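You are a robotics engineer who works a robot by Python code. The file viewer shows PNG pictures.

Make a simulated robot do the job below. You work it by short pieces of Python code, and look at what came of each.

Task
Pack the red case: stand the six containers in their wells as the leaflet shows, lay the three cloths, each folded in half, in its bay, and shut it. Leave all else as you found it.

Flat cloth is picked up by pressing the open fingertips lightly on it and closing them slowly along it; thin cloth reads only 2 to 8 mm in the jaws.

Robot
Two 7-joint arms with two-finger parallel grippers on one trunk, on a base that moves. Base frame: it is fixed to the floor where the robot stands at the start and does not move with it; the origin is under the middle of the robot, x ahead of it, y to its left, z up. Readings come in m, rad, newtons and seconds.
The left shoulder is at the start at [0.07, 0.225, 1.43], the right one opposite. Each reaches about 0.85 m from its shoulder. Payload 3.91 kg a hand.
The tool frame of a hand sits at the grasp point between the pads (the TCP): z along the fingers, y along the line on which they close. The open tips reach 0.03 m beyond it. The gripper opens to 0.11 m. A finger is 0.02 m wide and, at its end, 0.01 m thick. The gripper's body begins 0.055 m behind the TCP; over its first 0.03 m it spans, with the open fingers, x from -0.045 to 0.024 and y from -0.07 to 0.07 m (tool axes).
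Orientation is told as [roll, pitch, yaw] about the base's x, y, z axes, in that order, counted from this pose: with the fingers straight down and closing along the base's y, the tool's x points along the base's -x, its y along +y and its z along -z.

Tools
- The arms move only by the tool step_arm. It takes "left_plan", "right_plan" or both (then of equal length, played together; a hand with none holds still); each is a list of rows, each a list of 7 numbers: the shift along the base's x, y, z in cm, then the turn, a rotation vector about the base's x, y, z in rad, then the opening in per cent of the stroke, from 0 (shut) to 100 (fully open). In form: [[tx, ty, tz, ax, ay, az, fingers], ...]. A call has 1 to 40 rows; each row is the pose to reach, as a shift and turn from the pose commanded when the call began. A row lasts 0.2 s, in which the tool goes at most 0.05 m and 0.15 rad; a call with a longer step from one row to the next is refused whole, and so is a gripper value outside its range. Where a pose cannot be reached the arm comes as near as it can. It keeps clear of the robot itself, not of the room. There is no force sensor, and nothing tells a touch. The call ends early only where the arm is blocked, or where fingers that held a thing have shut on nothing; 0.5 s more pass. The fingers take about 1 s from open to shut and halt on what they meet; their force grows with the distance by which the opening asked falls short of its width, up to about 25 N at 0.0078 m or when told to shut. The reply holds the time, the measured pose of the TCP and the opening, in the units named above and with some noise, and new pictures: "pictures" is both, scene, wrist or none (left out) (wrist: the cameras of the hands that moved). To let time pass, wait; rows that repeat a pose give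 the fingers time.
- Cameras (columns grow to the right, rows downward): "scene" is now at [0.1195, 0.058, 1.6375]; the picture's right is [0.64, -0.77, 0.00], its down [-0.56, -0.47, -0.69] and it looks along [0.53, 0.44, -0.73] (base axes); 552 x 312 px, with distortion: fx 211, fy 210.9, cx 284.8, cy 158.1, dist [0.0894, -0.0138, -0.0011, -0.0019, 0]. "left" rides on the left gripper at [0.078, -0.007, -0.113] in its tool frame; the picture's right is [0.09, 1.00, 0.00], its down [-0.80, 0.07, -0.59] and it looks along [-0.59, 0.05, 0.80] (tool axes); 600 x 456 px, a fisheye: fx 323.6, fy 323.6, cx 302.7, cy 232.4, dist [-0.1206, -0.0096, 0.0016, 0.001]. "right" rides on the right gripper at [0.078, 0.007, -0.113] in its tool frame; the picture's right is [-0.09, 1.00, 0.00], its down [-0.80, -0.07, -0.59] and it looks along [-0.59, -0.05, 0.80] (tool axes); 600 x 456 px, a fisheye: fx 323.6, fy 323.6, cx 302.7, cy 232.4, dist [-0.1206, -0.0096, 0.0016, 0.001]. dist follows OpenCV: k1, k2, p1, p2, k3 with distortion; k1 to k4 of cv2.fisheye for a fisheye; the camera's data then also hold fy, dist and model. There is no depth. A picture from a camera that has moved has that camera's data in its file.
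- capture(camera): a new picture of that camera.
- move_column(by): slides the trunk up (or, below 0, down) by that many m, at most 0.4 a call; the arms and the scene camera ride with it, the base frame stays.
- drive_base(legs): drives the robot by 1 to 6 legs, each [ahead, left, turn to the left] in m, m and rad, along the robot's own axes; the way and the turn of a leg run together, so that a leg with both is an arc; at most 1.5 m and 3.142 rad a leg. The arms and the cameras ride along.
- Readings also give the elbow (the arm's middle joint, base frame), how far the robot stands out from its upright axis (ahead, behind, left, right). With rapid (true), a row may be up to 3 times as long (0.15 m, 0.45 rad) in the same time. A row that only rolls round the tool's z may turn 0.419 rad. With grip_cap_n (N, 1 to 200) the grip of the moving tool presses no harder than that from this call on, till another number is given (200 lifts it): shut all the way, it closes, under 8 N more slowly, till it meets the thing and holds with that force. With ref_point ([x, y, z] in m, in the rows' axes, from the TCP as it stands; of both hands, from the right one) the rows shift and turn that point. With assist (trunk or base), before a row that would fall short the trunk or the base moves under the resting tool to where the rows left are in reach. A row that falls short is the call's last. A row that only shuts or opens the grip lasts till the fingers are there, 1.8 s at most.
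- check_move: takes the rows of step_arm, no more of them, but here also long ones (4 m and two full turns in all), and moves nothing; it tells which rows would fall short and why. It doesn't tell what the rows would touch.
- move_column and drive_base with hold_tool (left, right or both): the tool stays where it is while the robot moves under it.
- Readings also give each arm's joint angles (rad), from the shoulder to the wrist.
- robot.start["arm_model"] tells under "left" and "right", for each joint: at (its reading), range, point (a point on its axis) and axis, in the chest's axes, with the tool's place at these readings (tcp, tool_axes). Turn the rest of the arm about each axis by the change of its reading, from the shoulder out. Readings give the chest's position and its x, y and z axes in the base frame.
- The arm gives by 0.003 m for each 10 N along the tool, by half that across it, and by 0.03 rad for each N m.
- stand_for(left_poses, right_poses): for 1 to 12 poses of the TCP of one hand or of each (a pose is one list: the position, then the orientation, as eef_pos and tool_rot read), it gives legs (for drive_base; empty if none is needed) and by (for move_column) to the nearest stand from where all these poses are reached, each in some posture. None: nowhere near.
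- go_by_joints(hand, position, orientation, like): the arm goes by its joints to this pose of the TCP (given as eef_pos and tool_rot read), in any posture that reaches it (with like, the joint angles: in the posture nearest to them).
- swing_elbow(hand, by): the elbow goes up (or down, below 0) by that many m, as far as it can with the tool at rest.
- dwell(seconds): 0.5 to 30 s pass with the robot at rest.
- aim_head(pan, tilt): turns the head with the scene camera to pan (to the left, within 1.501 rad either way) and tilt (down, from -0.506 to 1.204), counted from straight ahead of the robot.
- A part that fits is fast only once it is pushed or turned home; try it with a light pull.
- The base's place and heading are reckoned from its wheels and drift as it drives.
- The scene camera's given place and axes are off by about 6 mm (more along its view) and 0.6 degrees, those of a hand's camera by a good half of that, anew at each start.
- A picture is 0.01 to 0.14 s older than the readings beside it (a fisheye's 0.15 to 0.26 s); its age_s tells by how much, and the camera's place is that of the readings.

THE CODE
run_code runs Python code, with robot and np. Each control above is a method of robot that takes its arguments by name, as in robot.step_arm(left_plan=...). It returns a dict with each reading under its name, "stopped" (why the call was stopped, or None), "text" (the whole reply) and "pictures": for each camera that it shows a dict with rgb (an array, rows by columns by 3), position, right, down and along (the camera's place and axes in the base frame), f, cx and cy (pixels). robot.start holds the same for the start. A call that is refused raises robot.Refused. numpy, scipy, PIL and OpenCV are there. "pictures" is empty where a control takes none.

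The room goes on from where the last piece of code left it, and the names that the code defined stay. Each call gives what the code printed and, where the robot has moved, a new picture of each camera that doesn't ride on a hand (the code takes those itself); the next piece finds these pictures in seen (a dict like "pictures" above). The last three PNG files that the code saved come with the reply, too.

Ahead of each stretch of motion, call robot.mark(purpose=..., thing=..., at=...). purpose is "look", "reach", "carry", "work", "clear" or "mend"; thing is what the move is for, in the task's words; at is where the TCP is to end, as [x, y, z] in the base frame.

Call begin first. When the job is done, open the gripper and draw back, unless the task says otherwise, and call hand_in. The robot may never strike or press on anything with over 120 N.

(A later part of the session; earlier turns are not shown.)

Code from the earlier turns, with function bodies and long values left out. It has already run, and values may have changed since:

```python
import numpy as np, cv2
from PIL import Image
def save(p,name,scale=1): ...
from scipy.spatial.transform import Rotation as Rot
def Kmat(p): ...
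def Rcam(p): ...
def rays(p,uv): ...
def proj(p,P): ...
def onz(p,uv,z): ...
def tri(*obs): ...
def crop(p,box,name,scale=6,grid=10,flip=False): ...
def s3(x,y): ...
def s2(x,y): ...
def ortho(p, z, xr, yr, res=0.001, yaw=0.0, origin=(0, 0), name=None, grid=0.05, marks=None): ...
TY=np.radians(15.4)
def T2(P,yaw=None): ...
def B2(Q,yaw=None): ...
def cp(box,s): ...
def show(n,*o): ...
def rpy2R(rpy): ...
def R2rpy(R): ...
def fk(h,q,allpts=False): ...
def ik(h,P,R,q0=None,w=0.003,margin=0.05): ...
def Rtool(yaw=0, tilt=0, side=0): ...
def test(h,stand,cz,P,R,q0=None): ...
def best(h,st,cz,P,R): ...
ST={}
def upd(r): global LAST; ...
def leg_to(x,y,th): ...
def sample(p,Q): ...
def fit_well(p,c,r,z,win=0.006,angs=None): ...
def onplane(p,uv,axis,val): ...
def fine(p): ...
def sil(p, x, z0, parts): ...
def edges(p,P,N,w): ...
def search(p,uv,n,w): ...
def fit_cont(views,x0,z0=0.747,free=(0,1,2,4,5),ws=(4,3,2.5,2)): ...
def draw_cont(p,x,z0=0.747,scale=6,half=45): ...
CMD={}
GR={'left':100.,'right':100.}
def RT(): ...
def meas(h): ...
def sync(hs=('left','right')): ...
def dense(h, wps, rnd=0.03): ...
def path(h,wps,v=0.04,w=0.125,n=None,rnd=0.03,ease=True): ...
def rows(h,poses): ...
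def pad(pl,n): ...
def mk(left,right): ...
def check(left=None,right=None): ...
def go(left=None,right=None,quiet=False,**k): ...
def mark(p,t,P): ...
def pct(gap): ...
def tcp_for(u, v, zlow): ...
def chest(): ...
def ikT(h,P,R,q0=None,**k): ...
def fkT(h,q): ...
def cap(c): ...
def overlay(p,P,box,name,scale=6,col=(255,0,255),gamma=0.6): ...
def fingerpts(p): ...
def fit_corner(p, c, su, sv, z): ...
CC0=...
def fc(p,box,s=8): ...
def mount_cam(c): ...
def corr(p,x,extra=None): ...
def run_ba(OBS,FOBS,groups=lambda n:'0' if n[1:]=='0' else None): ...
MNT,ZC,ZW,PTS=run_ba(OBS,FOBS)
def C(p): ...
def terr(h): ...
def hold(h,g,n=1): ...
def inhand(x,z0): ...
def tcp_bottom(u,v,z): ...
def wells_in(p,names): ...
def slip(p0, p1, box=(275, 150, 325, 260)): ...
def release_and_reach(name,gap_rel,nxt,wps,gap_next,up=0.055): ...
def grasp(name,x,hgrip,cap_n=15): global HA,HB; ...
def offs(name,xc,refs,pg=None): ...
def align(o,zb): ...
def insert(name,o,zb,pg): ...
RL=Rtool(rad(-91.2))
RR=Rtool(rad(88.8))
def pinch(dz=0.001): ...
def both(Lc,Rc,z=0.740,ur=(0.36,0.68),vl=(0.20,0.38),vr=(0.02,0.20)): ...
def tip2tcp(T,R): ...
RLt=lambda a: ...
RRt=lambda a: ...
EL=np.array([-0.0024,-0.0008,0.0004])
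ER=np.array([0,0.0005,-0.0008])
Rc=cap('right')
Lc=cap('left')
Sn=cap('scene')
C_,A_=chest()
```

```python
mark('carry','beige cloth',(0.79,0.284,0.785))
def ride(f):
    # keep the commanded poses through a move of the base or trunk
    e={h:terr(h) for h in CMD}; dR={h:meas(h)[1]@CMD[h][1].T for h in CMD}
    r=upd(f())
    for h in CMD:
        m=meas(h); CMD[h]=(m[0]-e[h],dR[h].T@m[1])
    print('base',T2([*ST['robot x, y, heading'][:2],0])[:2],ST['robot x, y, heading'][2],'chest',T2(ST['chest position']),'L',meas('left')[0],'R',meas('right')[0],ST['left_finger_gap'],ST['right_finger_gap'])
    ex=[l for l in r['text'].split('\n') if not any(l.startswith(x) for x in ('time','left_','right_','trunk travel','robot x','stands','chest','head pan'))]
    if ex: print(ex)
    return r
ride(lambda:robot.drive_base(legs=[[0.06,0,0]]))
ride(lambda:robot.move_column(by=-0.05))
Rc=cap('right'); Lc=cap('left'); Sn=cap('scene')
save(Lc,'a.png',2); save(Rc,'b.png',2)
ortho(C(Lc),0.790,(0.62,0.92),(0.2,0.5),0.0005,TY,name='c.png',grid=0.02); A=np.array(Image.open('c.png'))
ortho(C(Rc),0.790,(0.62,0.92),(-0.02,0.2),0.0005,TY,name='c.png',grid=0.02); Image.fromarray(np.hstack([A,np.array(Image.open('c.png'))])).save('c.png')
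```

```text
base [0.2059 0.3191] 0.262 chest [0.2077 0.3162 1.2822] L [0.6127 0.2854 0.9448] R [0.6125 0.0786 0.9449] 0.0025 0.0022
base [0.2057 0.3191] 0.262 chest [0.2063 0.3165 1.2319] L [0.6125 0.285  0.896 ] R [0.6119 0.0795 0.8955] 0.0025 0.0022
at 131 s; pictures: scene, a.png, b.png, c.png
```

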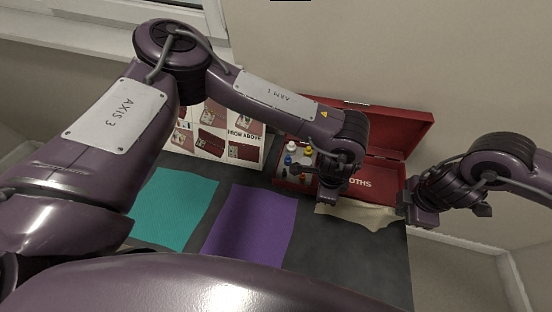

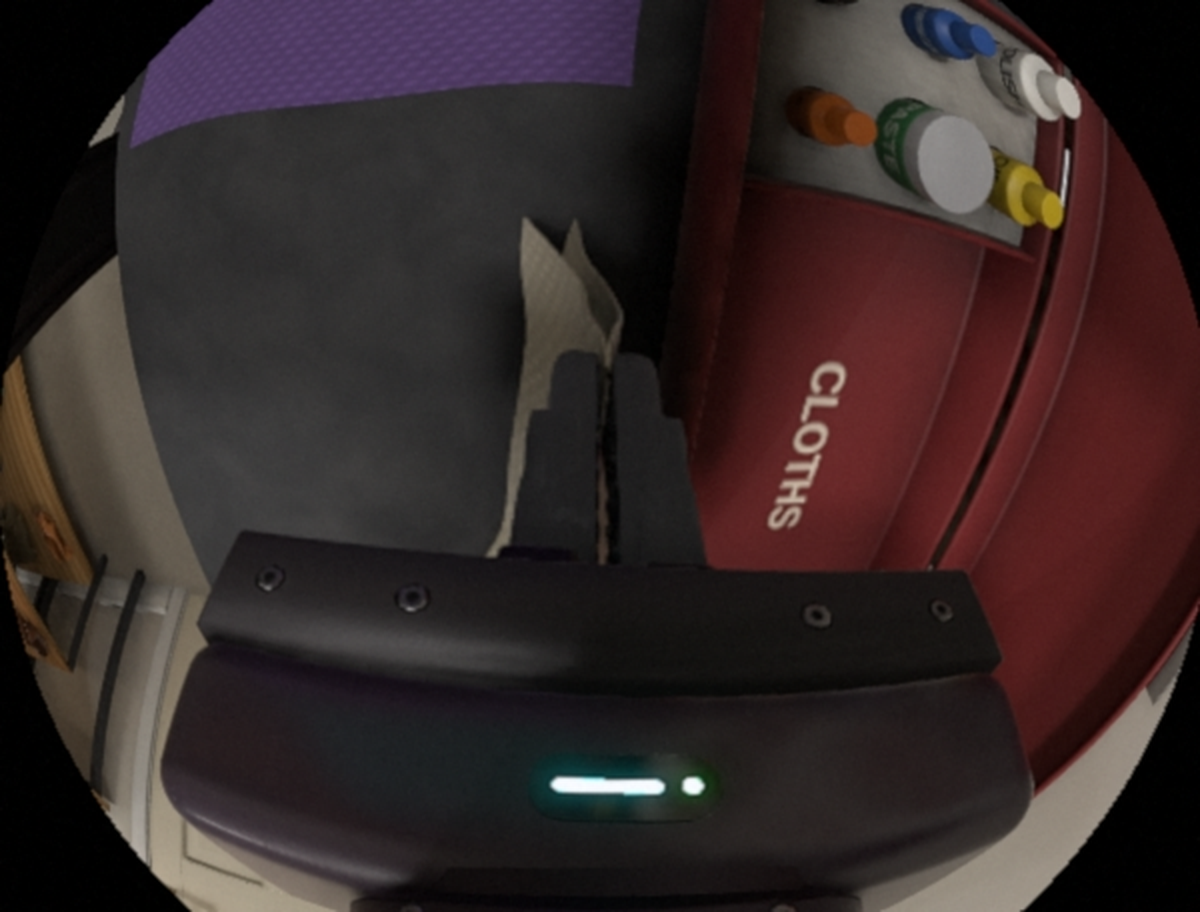

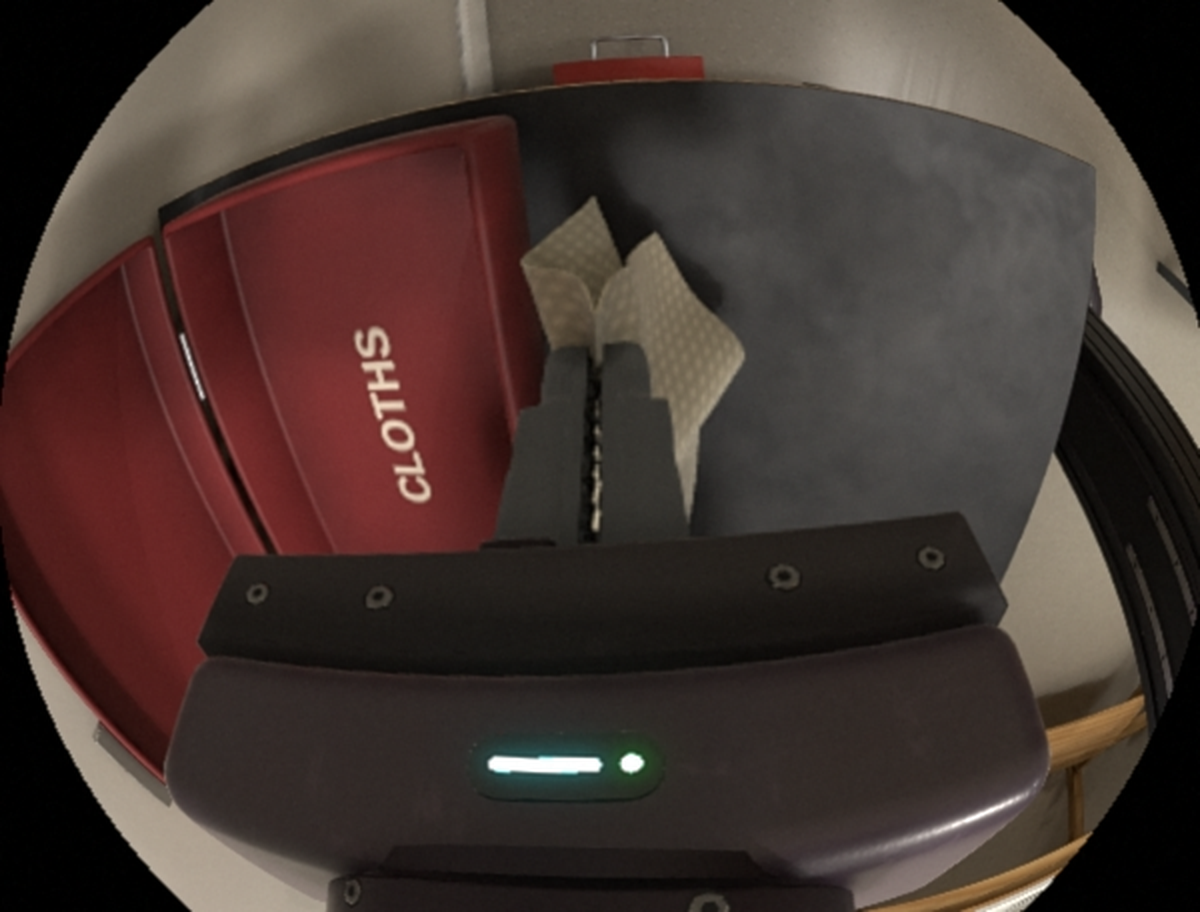

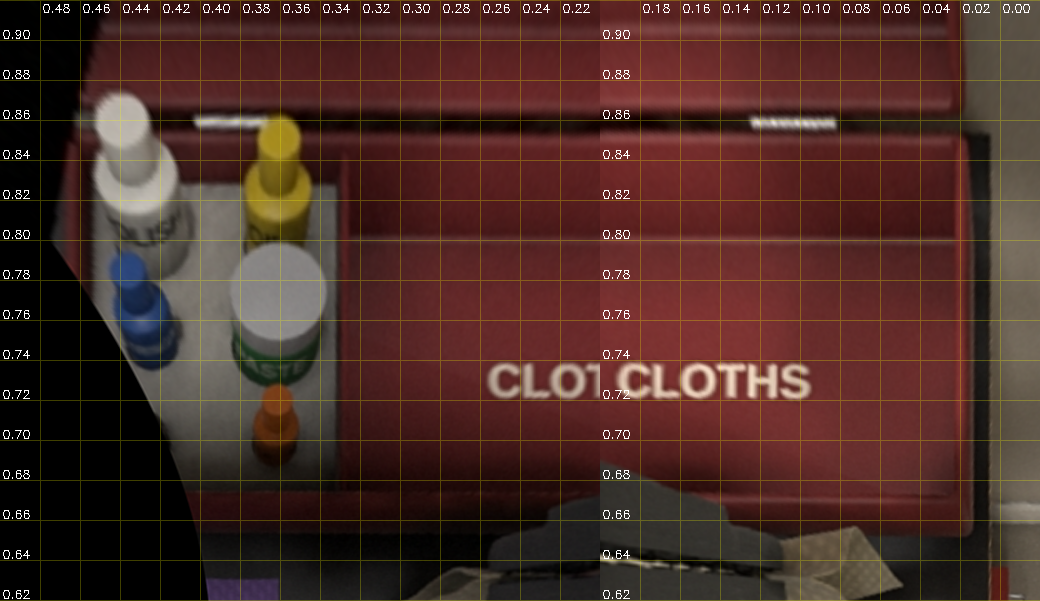

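```python
def pair(tips,vl,vr,n,rnd=0.03,g=None,dl=(0,0),dr=(0,0)):
    pl=path('left',[(tip2tcp((u+dl[0],vl,z+dl[1]),RLt(t))-EL,RLt(t),g) for u,z,t in tips],n=n,rnd=rnd)
    pr=path('right',[(tip2tcp((u+dr[0],vr,z+dr[1]),RRt(t))-ER,RRt(t),g) for u,z,t in tips],n=n,rnd=rnd)
    return pl,pr
VL,VR=0.2845,0.0785
r=check(*pair([(0.685,0.835,11),(0.74,0.808,14),(0.785,0.768,15),(0.805,0.755,15),(0.828,0.755,15)],VL,VR,14))
if 'every row' in r['text']:
    go(*pair([(0.685,0.835,11),(0.745,0.804,14)],VL,VR,7))
    Rc=cap('right'); Lc=cap('left'); Sn=cap('scene')
    save(Lc,'a.png',2); save(Rc,'b.png',2); crop(Sn,(270,120,430,240),'c.png',6,grid=0)
```

```text
every row is in reach
left joints allow a turn about the tool's z of: [4.712, -4.189]
right joints allow a turn about the tool's z of: [2.443, -4.014]
left at [0.738  0.2829 0.8323] err mm [-2.1 -2.4 -0.4] rot [-0.003  0.007 -0.005] gap 0.0025 q [ 1.56  0.   -2.05  1.25 -1.03 -0.1   1.29]
right at [0.7373 0.0801 0.8333] err mm [-0.4  2.1 -0.6] rot [ 0.005 -0.007  0.   ] gap 0.0022 q [ 1.38  0.83 -1.76  1.6  -1.04 -0.31  0.71]
at 133 s; pictures: scene, a.png, b.png, c.png
```

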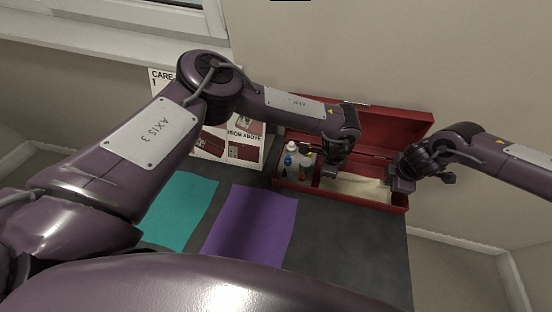

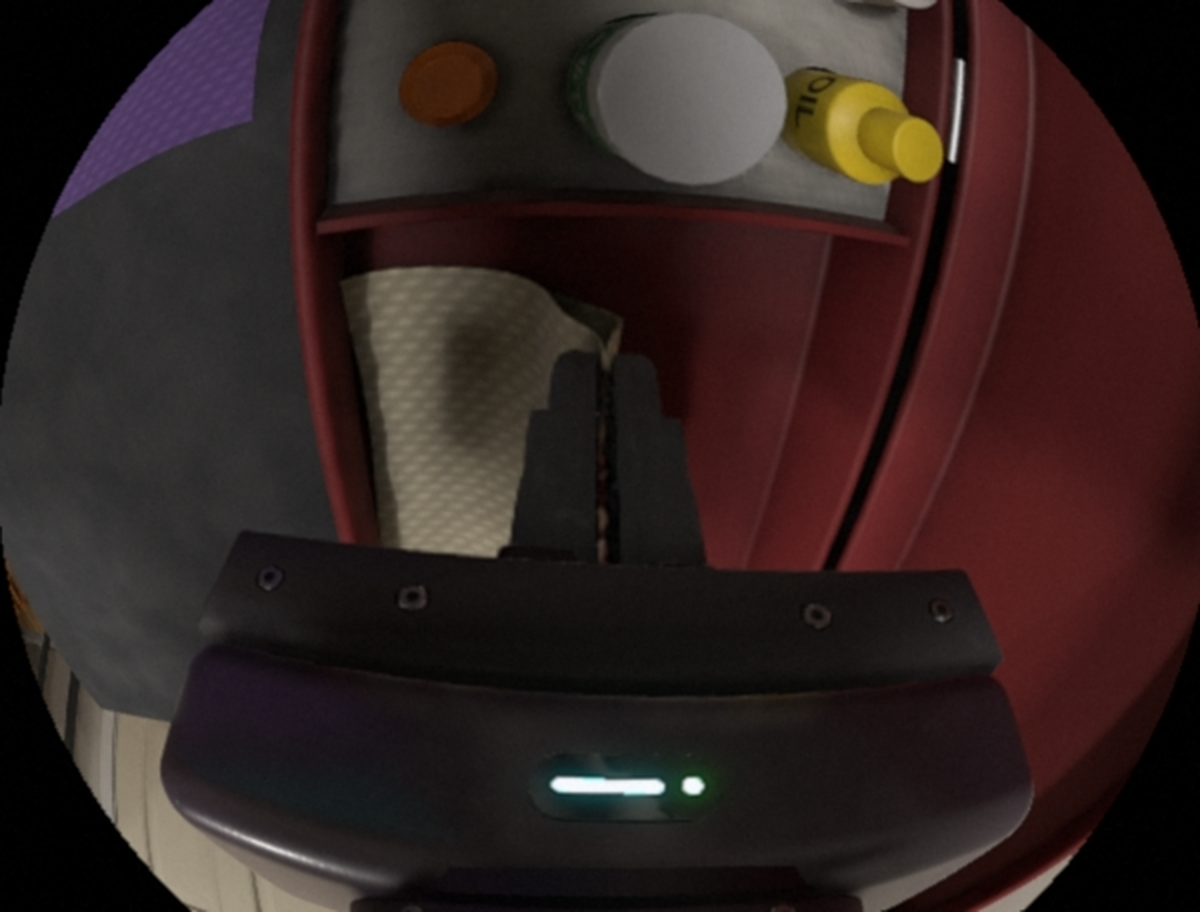

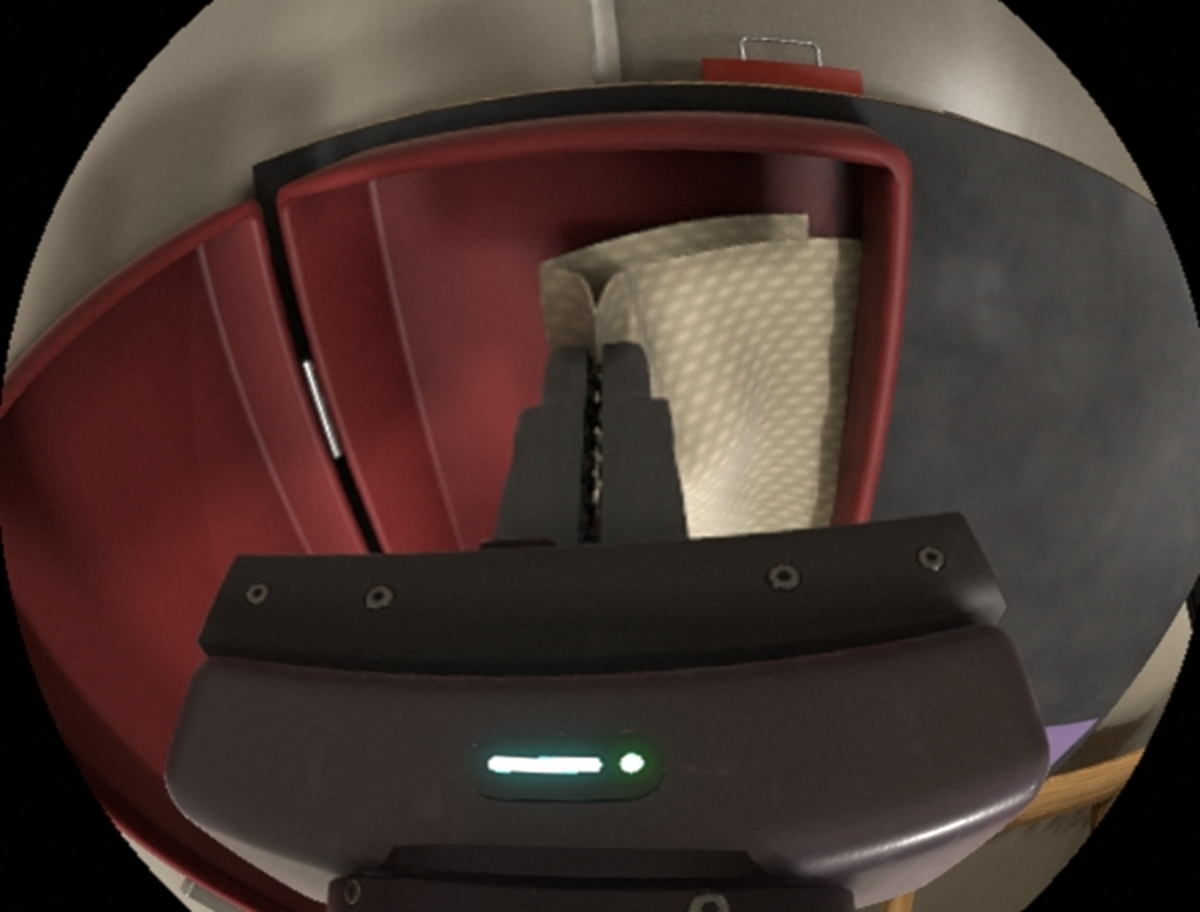

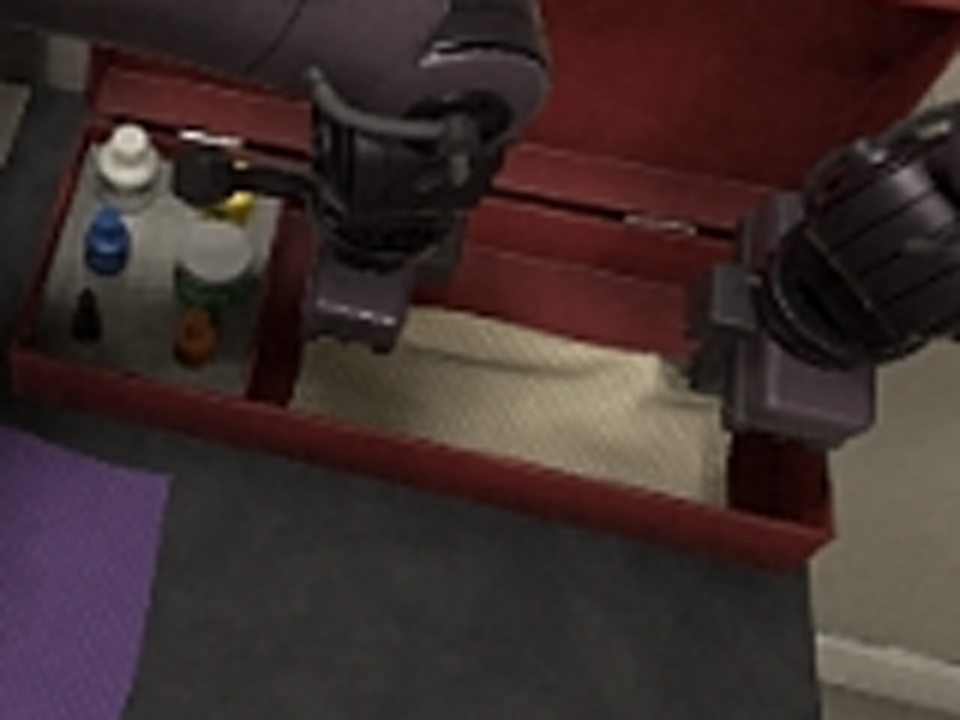

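```python
go(*pair([(0.78,0.772,15),(0.803,0.756,15)],VL-0.001,VR+0.001,6))
Rc=cap('right'); Lc=cap('left'); Sn=cap('scene')
save(Lc,'a.png',2); save(Rc,'b.png',2); crop(Sn,(270,120,430,240),'c.png',6,grid=0)
```

```text
left joints allow a turn about the tool's z of: [4.363, -4.014]
right joints allow a turn about the tool's z of: [5.411, -4.014]
left at [0.795  0.2817 0.7843] err mm [-2.7 -2.6 -0.3] rot [-0.005  0.004  0.   ] gap 0.0025 q [ 1.41 -0.14 -2.13  0.83 -0.93 -0.    1.11]
right at [0.7955 0.0806 0.7862] err mm [0.2 1.6 0.4] rot [ 0.005 -0.002  0.001] gap 0.0022 q [ 1.3   0.64 -1.78  1.25 -0.93 -0.24  0.56]
at 135 s; pictures: scene, a.png, b.png, c.png
```

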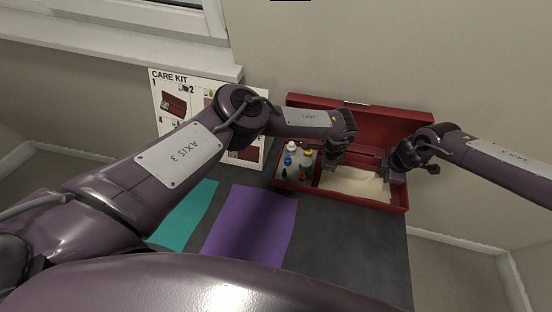

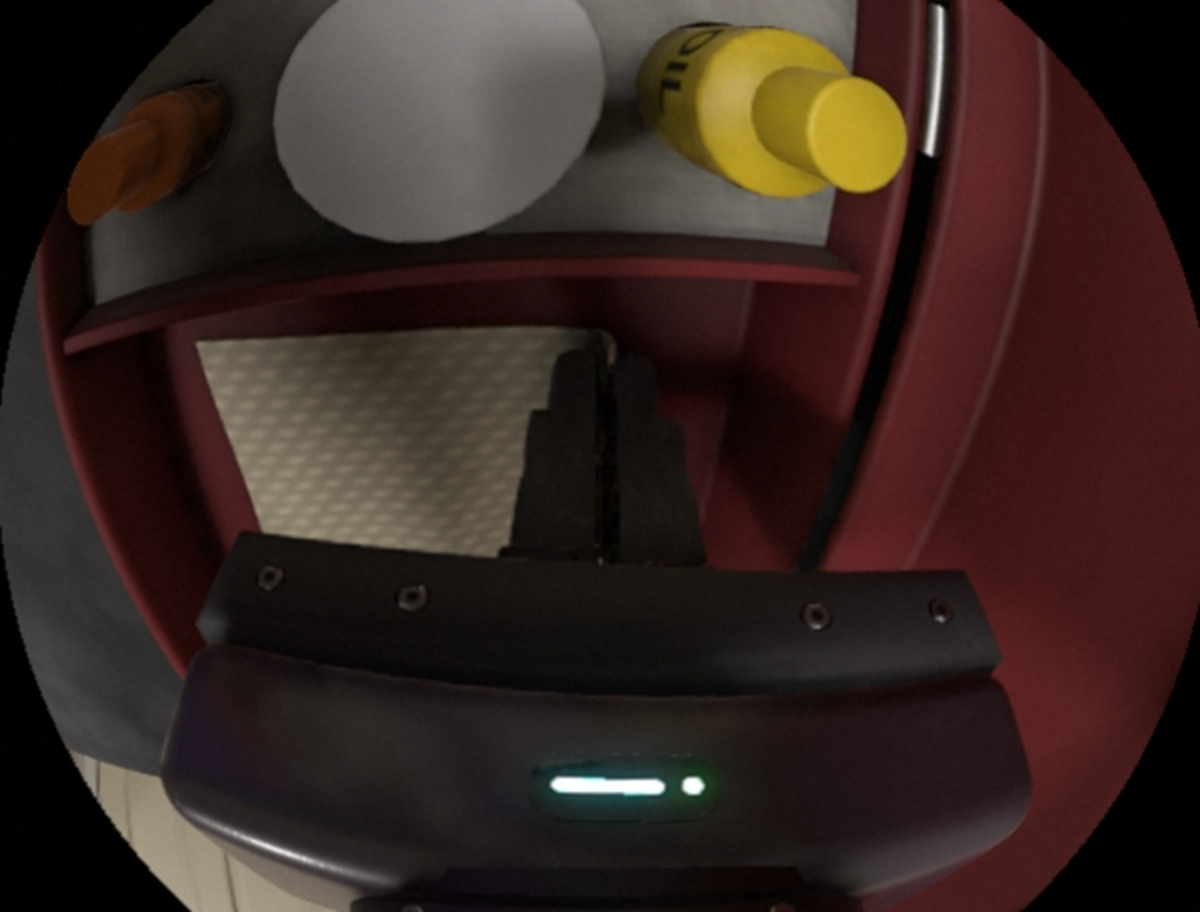

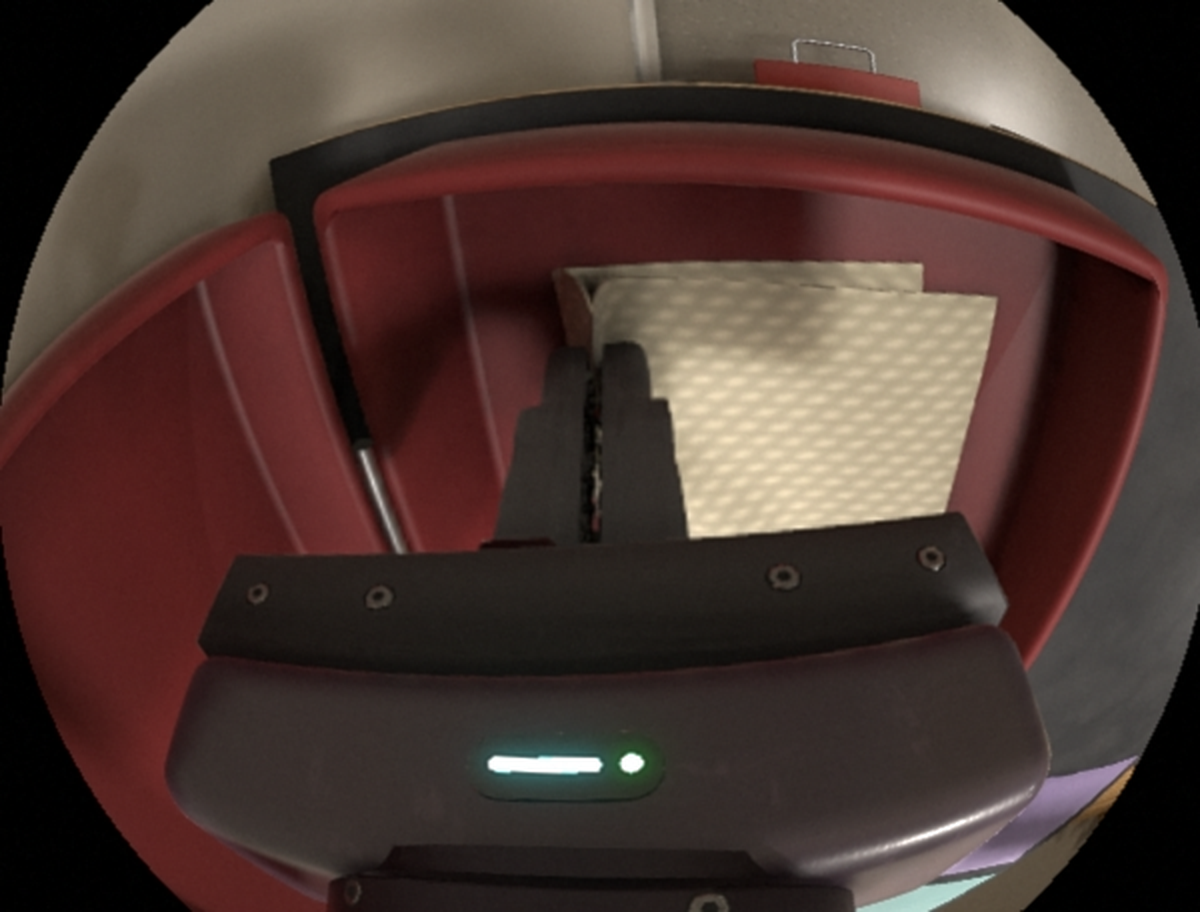

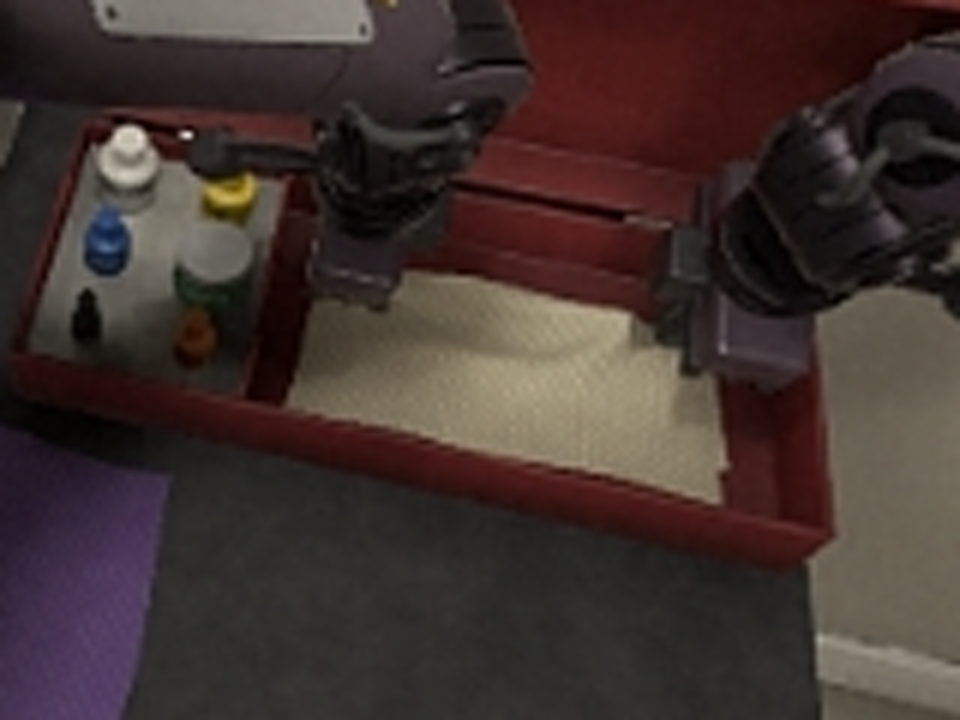

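```python
mark('clear','beige cloth',(0.79,0.283,0.86))
g=pct(0.018)
pl=hold('left',g); pr=hold('right',g); GR['left']=GR['right']=g
a,b=pair([(0.812,0.758,15),(0.822,0.762,15),(0.818,0.80,15),(0.795,0.84,14)],VL-0.001,VR+0.001,7,rnd=0.008)
go(pl+a,pr+b)
upd(robot.dwell(seconds=0.5))
Rc=cap('right'); Lc=cap('left'); Sn=cap('scene')
save(Lc,'a.png',2); save(Rc,'b.png',2); crop(Sn,(270,120,430,240),'c.png',6,grid=0)
```

```text
left joints allow a turn about the tool's z of: [4.538, -4.014]
right joints allow a turn about the tool's z of: [2.618, -4.014]
left at [0.7884 0.2823 0.8681] err mm [-1.8 -2.  -0.6] rot [-0.007  0.    -0.002] gap 0.0184 q [ 1.6  -0.05 -2.05  1.07 -1.06  0.02  1.19]
right at [0.7885 0.0809 0.8689] err mm [ 0.8  1.9 -1. ] rot [ 0.002 -0.004  0.   ] gap 0.018 q [ 1.43  0.73 -1.7   1.42 -1.13 -0.23  0.65]
at 138 s; pictures: scene, a.png, b.png, c.png
```

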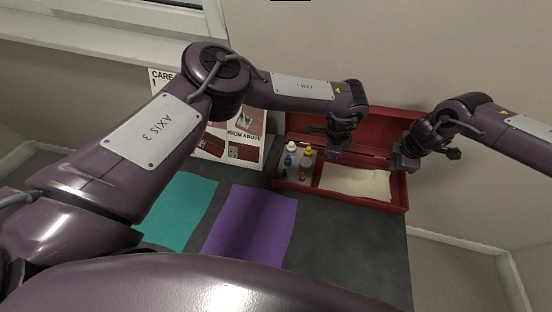

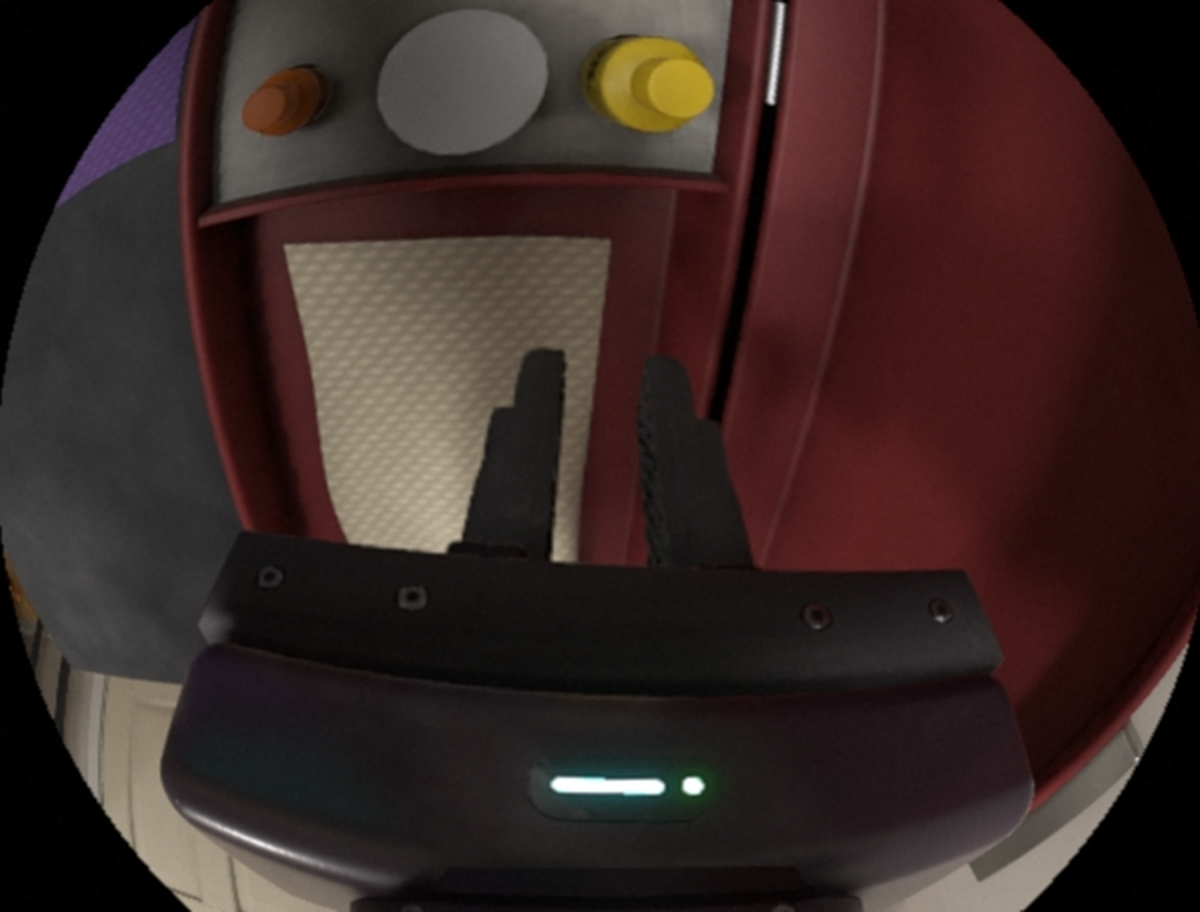

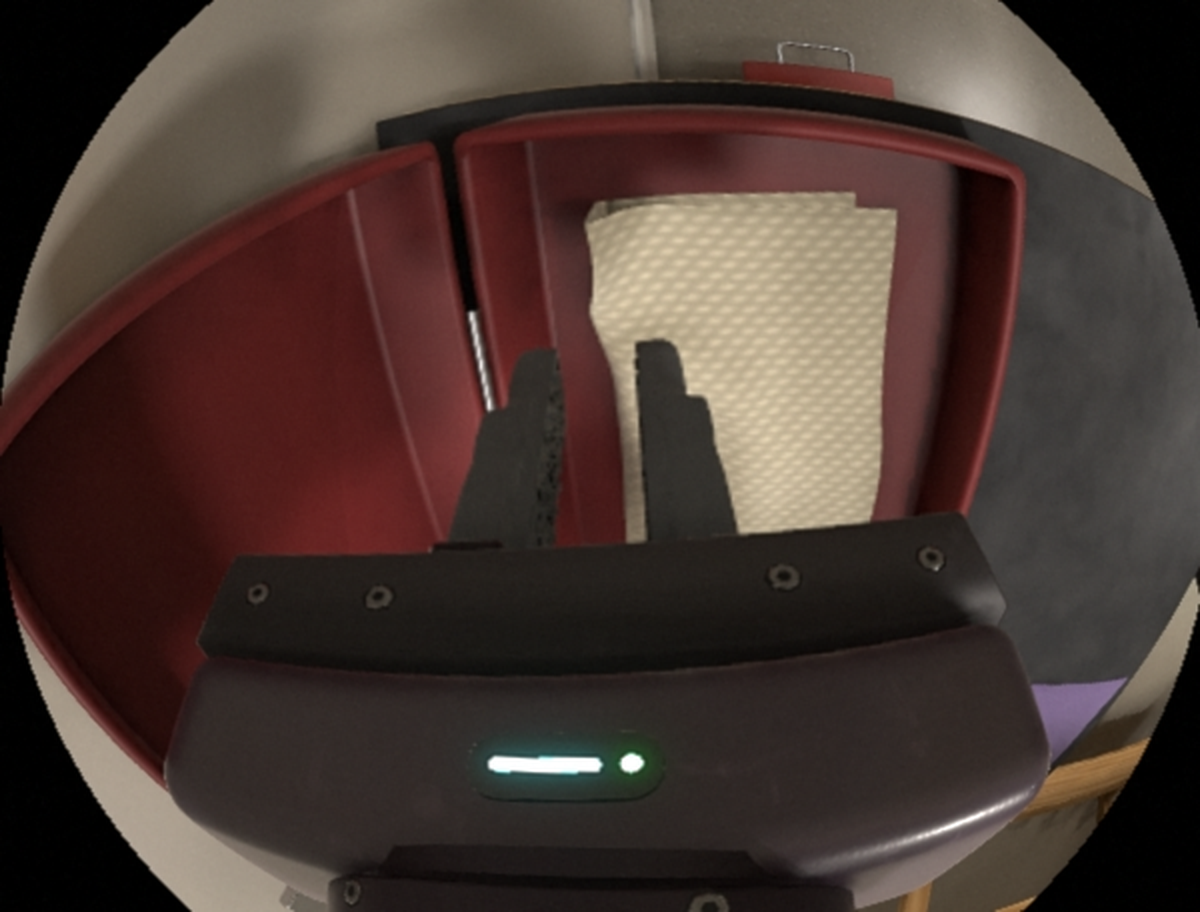

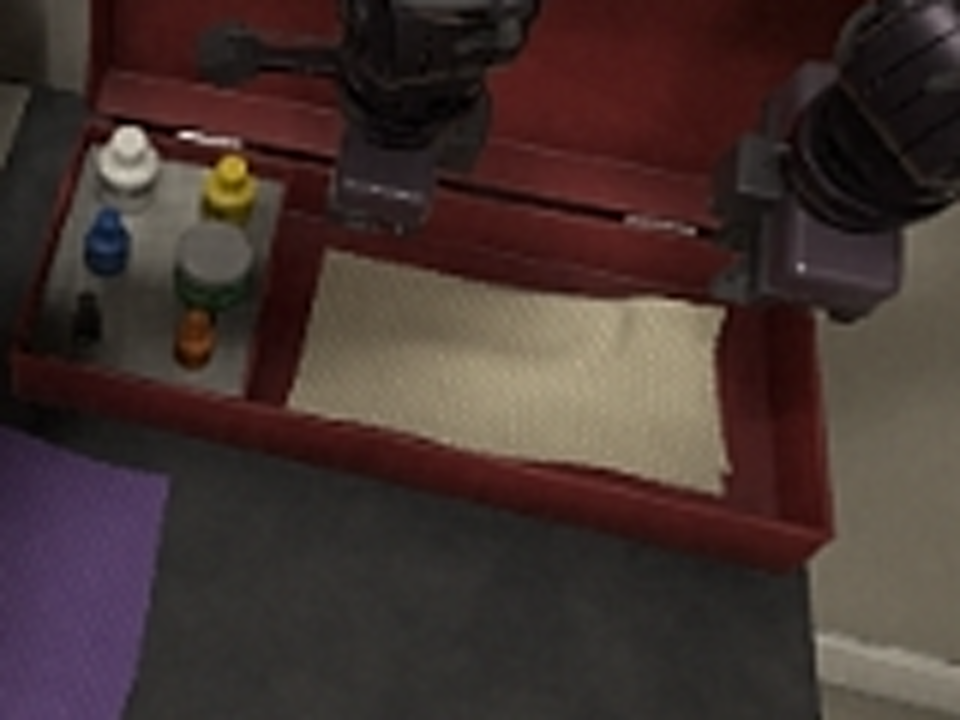

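```python
both(Lc,Rc,0.747,(0.66,0.87),(0.17,0.34),(0.01,0.20))
ortho(C(Sn),0.740,(0.36,0.68),(0.32,0.95),0.0006,TY,name='b.png',grid=0.02)
```

```text
at 138 s; pictures: a.png, b.png
```

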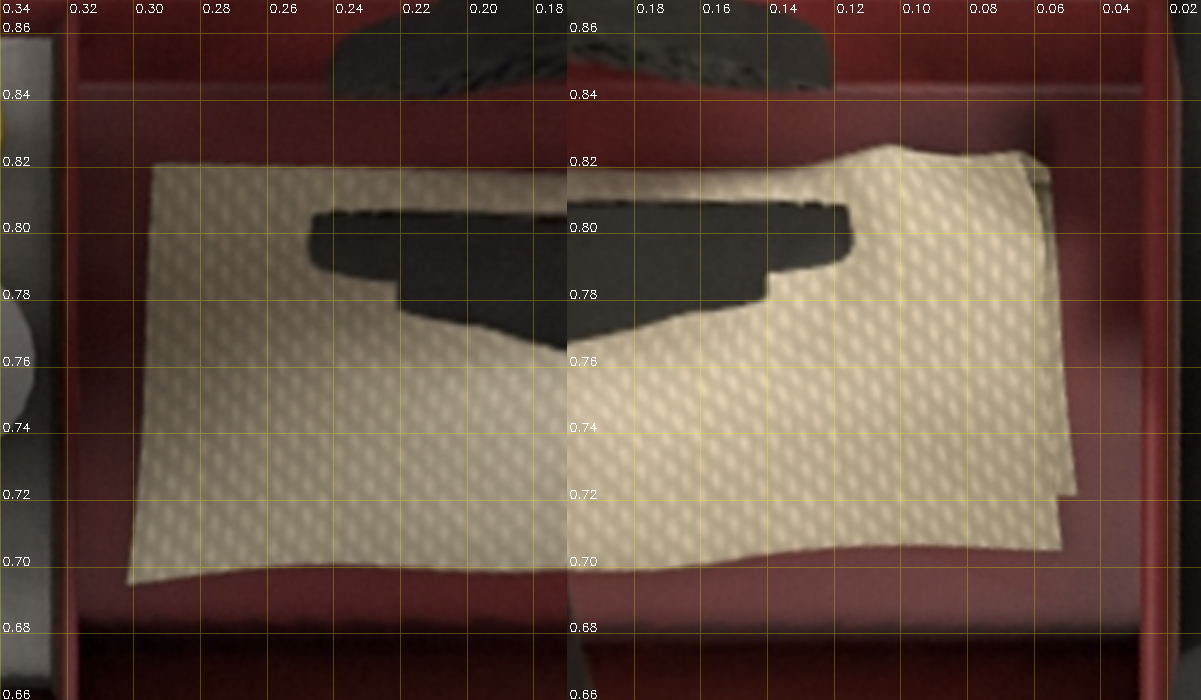

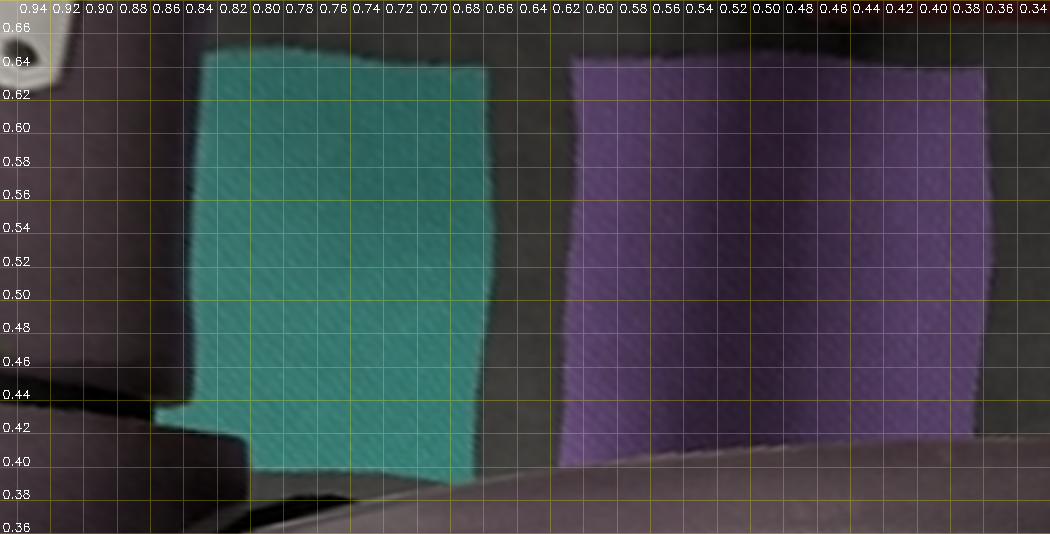

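```python
GP=pct(0.056)
PL=np.array([0.521,0.594,0.7712]); PR=np.array([0.516,0.375,0.7712])
mark('reach','purple cloth',PL)
pl=path('left',[((0.66,0.35,0.88),RLt(9),GP),((0.535,0.575,0.825),RL,GP),(PL+[0,0,0.014]-EL,RL,GP)],rnd=0.06,n=13)
pr=path('right',[((0.66,0.135,0.88),RRt(9),GP),((0.53,0.357,0.825),RR,GP),(PR+[0,0,0.014]-ER,RR,GP)],rnd=0.06,n=13)
r=check(pl,pr)
def corners(p,ks,off=(0,0)):
    cs=[fit_corner(C(p),PTS[k]+off,*CC0[k][2:],0.740) for k in ks]; print(ks,cs,'shift mm',[(1000*(c[0]-PTS[k])).round(1) for c,k in zip(cs,ks)])
    return np.array([c[0] for c in cs])
if 'every row' in r['text']:
    go(pl,pr)
    upd(robot.dwell(seconds=0.5))
    Rc=cap('right'); Lc=cap('left')
    cl=corners(Lc,('pFL','pNL'),(0.002,0)); cr=corners(Rc,('pFR','pNR'),(0.002,0)); print(cl.mean(0),cr.mean(0))
    both(Lc,Rc,vl=(0.50,0.68),vr=(0.31,0.49))
```

```text
every row is in reach
left joints allow a turn about the tool's z of: [3.84, -2.269]
right joints allow a turn about the tool's z of: [1.396, -3.142]
left at [0.5213 0.5926 0.7844] err mm [-2.1 -2.2 -0.4] rot [-0.004  0.007  0.003] gap 0.0572 q [ 1.45  1.16 -2.15  2.08 -0.97 -0.36  0.82]
right at [0.5162 0.3758 0.7861] err mm [0.2 1.3 0.1] rot [ 0.005 -0.005 -0.002] gap 0.0554 q [ 1.34 -0.01 -1.97  1.66 -1.18 -0.27  1.67]
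('pFL', 'pNL') [(array([0.6457, 0.6087]), 0.00012712393097745442), (array([0.3941, 0.6165]), 0.00012842829579377672)] shift mm [array([1.5, 0.4]), array([1.1, 0.2])]
('pFR', 'pNR') [(array([0.6381, 0.3597]), 0.0001242259987499884), (array([0.3884, 0.3671]), 9.768935395703676e-05)] shift mm [array([-0.6,  0.4]), array([1. , 0.4])]
[0.5199 0.6126] [0.5133 0.3634]
at 142 s; pictures: scene, b.png, a.png
```

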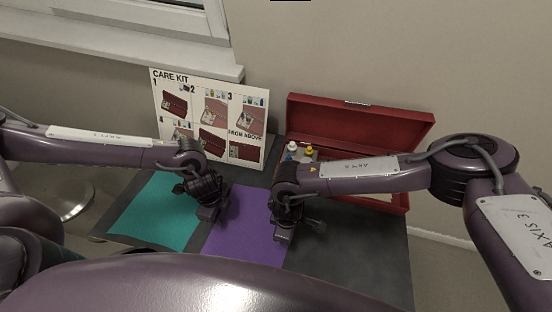

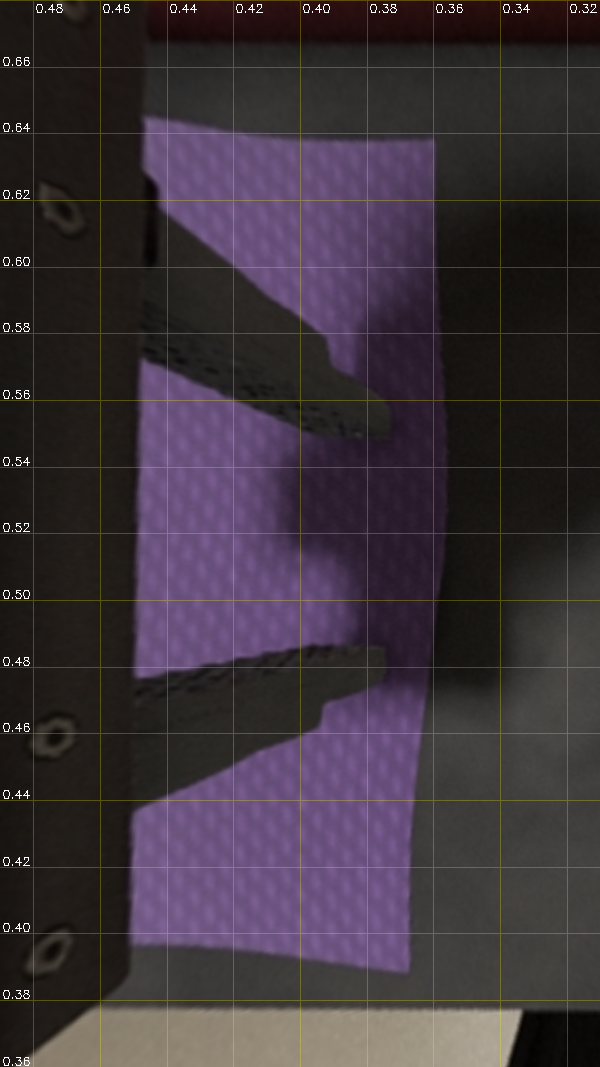

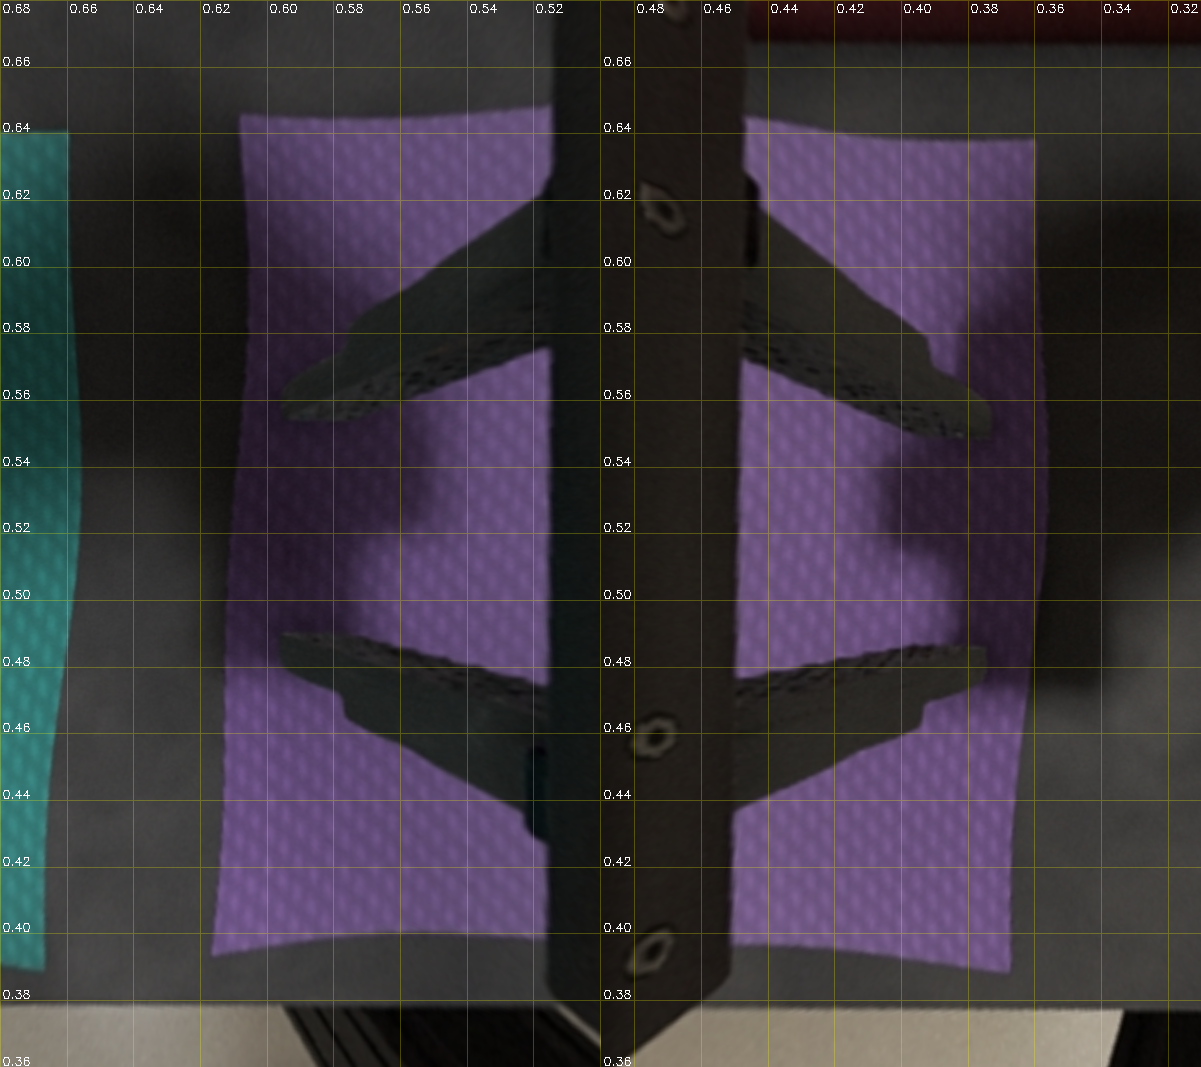

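```python
def press(PL,PR,RL,RR,depth=0.002):
    pls=[]
    for h,P,R in (('left',PL,RL),('right',PR,RR)):
        m=meas(h); dR=m[1]@CMD[h][1].T; print(h,'rot err',Rot.from_matrix(dR).as_rotvec(),terr(h))
        pls.append(path(h,[(P-terr(h)+[0,0,0.004],dR.T@R),(P-terr(h)-[0,0,depth],dR.T@R)],n=4))
    e0=[terr('left'),terr('right')]
    go(*pls); print('pressed mm',1000*(terr('left')-e0[0])[2],1000*(terr('right')-e0[1])[2])
    for h,R in (('left',RL),('right',RR)): print(h,'level',Rot.from_matrix(meas(h)[1]@R.T).as_rotvec())
def pinch(gs=(0.051,0.046,0.041,0.036,0.031,0.026,0.021,0.016,0.011,0.0)):
    return go(*[[(CMD[h][0],CMD[h][1],pct(g)) for g in gs] for h in ('left','right')])
PL=np.array([0.5185,0.594,0.7712]); PR=np.array([0.512,0.375,0.7712])
mark('work','purple cloth',PL)
press(PL,PR,RL,RR)
```

```text
left rot err [-0.0039  0.0071  0.0029] [-0.0022 -0.0021 -0.0004]
right rot err [ 0.0049 -0.0051 -0.0016] [ 0.0002  0.0019 -0.0005]
left joints allow a turn about the tool's z of: [3.84, -2.269]
right joints allow a turn about the tool's z of: [1.571, -2.967]
left at [0.5193 0.5939 0.7712] err mm [-1.4 -2.2  1.6] rot [-0.002  0.007 -0.002] gap 0.0547 q [ 1.41  1.14 -2.16  2.05 -0.92 -0.38  0.79]
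right at [0.512  0.3746 0.7712] err mm [0.2 1.5 1.5] rot [-0.002 -0.005 -0.003] gap 0.0551 q [ 1.31 -0.03 -2.    1.62 -1.17 -0.28  1.66]
pressed mm 2.0000000000000018 2.0000000000000018
left level [ 0.002 -0.    -0.005]
right level [-0.007   0.0002 -0.0016]
at 144 s; pictures: scene
```

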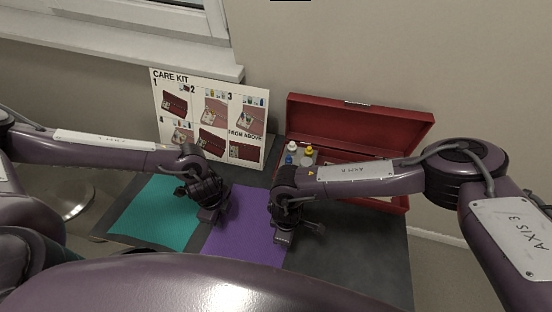

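```python
pinch()
upd(robot.dwell(seconds=0.5)); print(ST['left_finger_gap'],ST['right_finger_gap'])
Rc=cap('right'); Lc=cap('left'); both(Lc,Rc,vl=(0.50,0.68),vr=(0.31,0.49))
ortho(C(cap('scene')),0.740,(0.36,0.68),(0.31,0.68),0.0004,TY,name='b.png',grid=0.02)
```

```text
left joints allow a turn about the tool's z of: [3.84, -2.269]
right joints allow a turn about the tool's z of: [1.571, -2.967]
left at [0.5194 0.594  0.7712] err mm [-1.3 -2.1  1.6] rot [-0.006  0.003 -0.   ] gap 0.0025 q [ 1.41  1.15 -2.16  2.06 -0.92 -0.38  0.78]
right at [0.5121 0.3749 0.7712] err mm [0.3 1.8 1.5] rot [-0.    -0.003  0.004] gap 0.0025 q [ 1.31 -0.02 -2.    1.62 -1.17 -0.28  1.65]
0.0025 0.0025
at 153 s; pictures: scene, a.png, b.png
```

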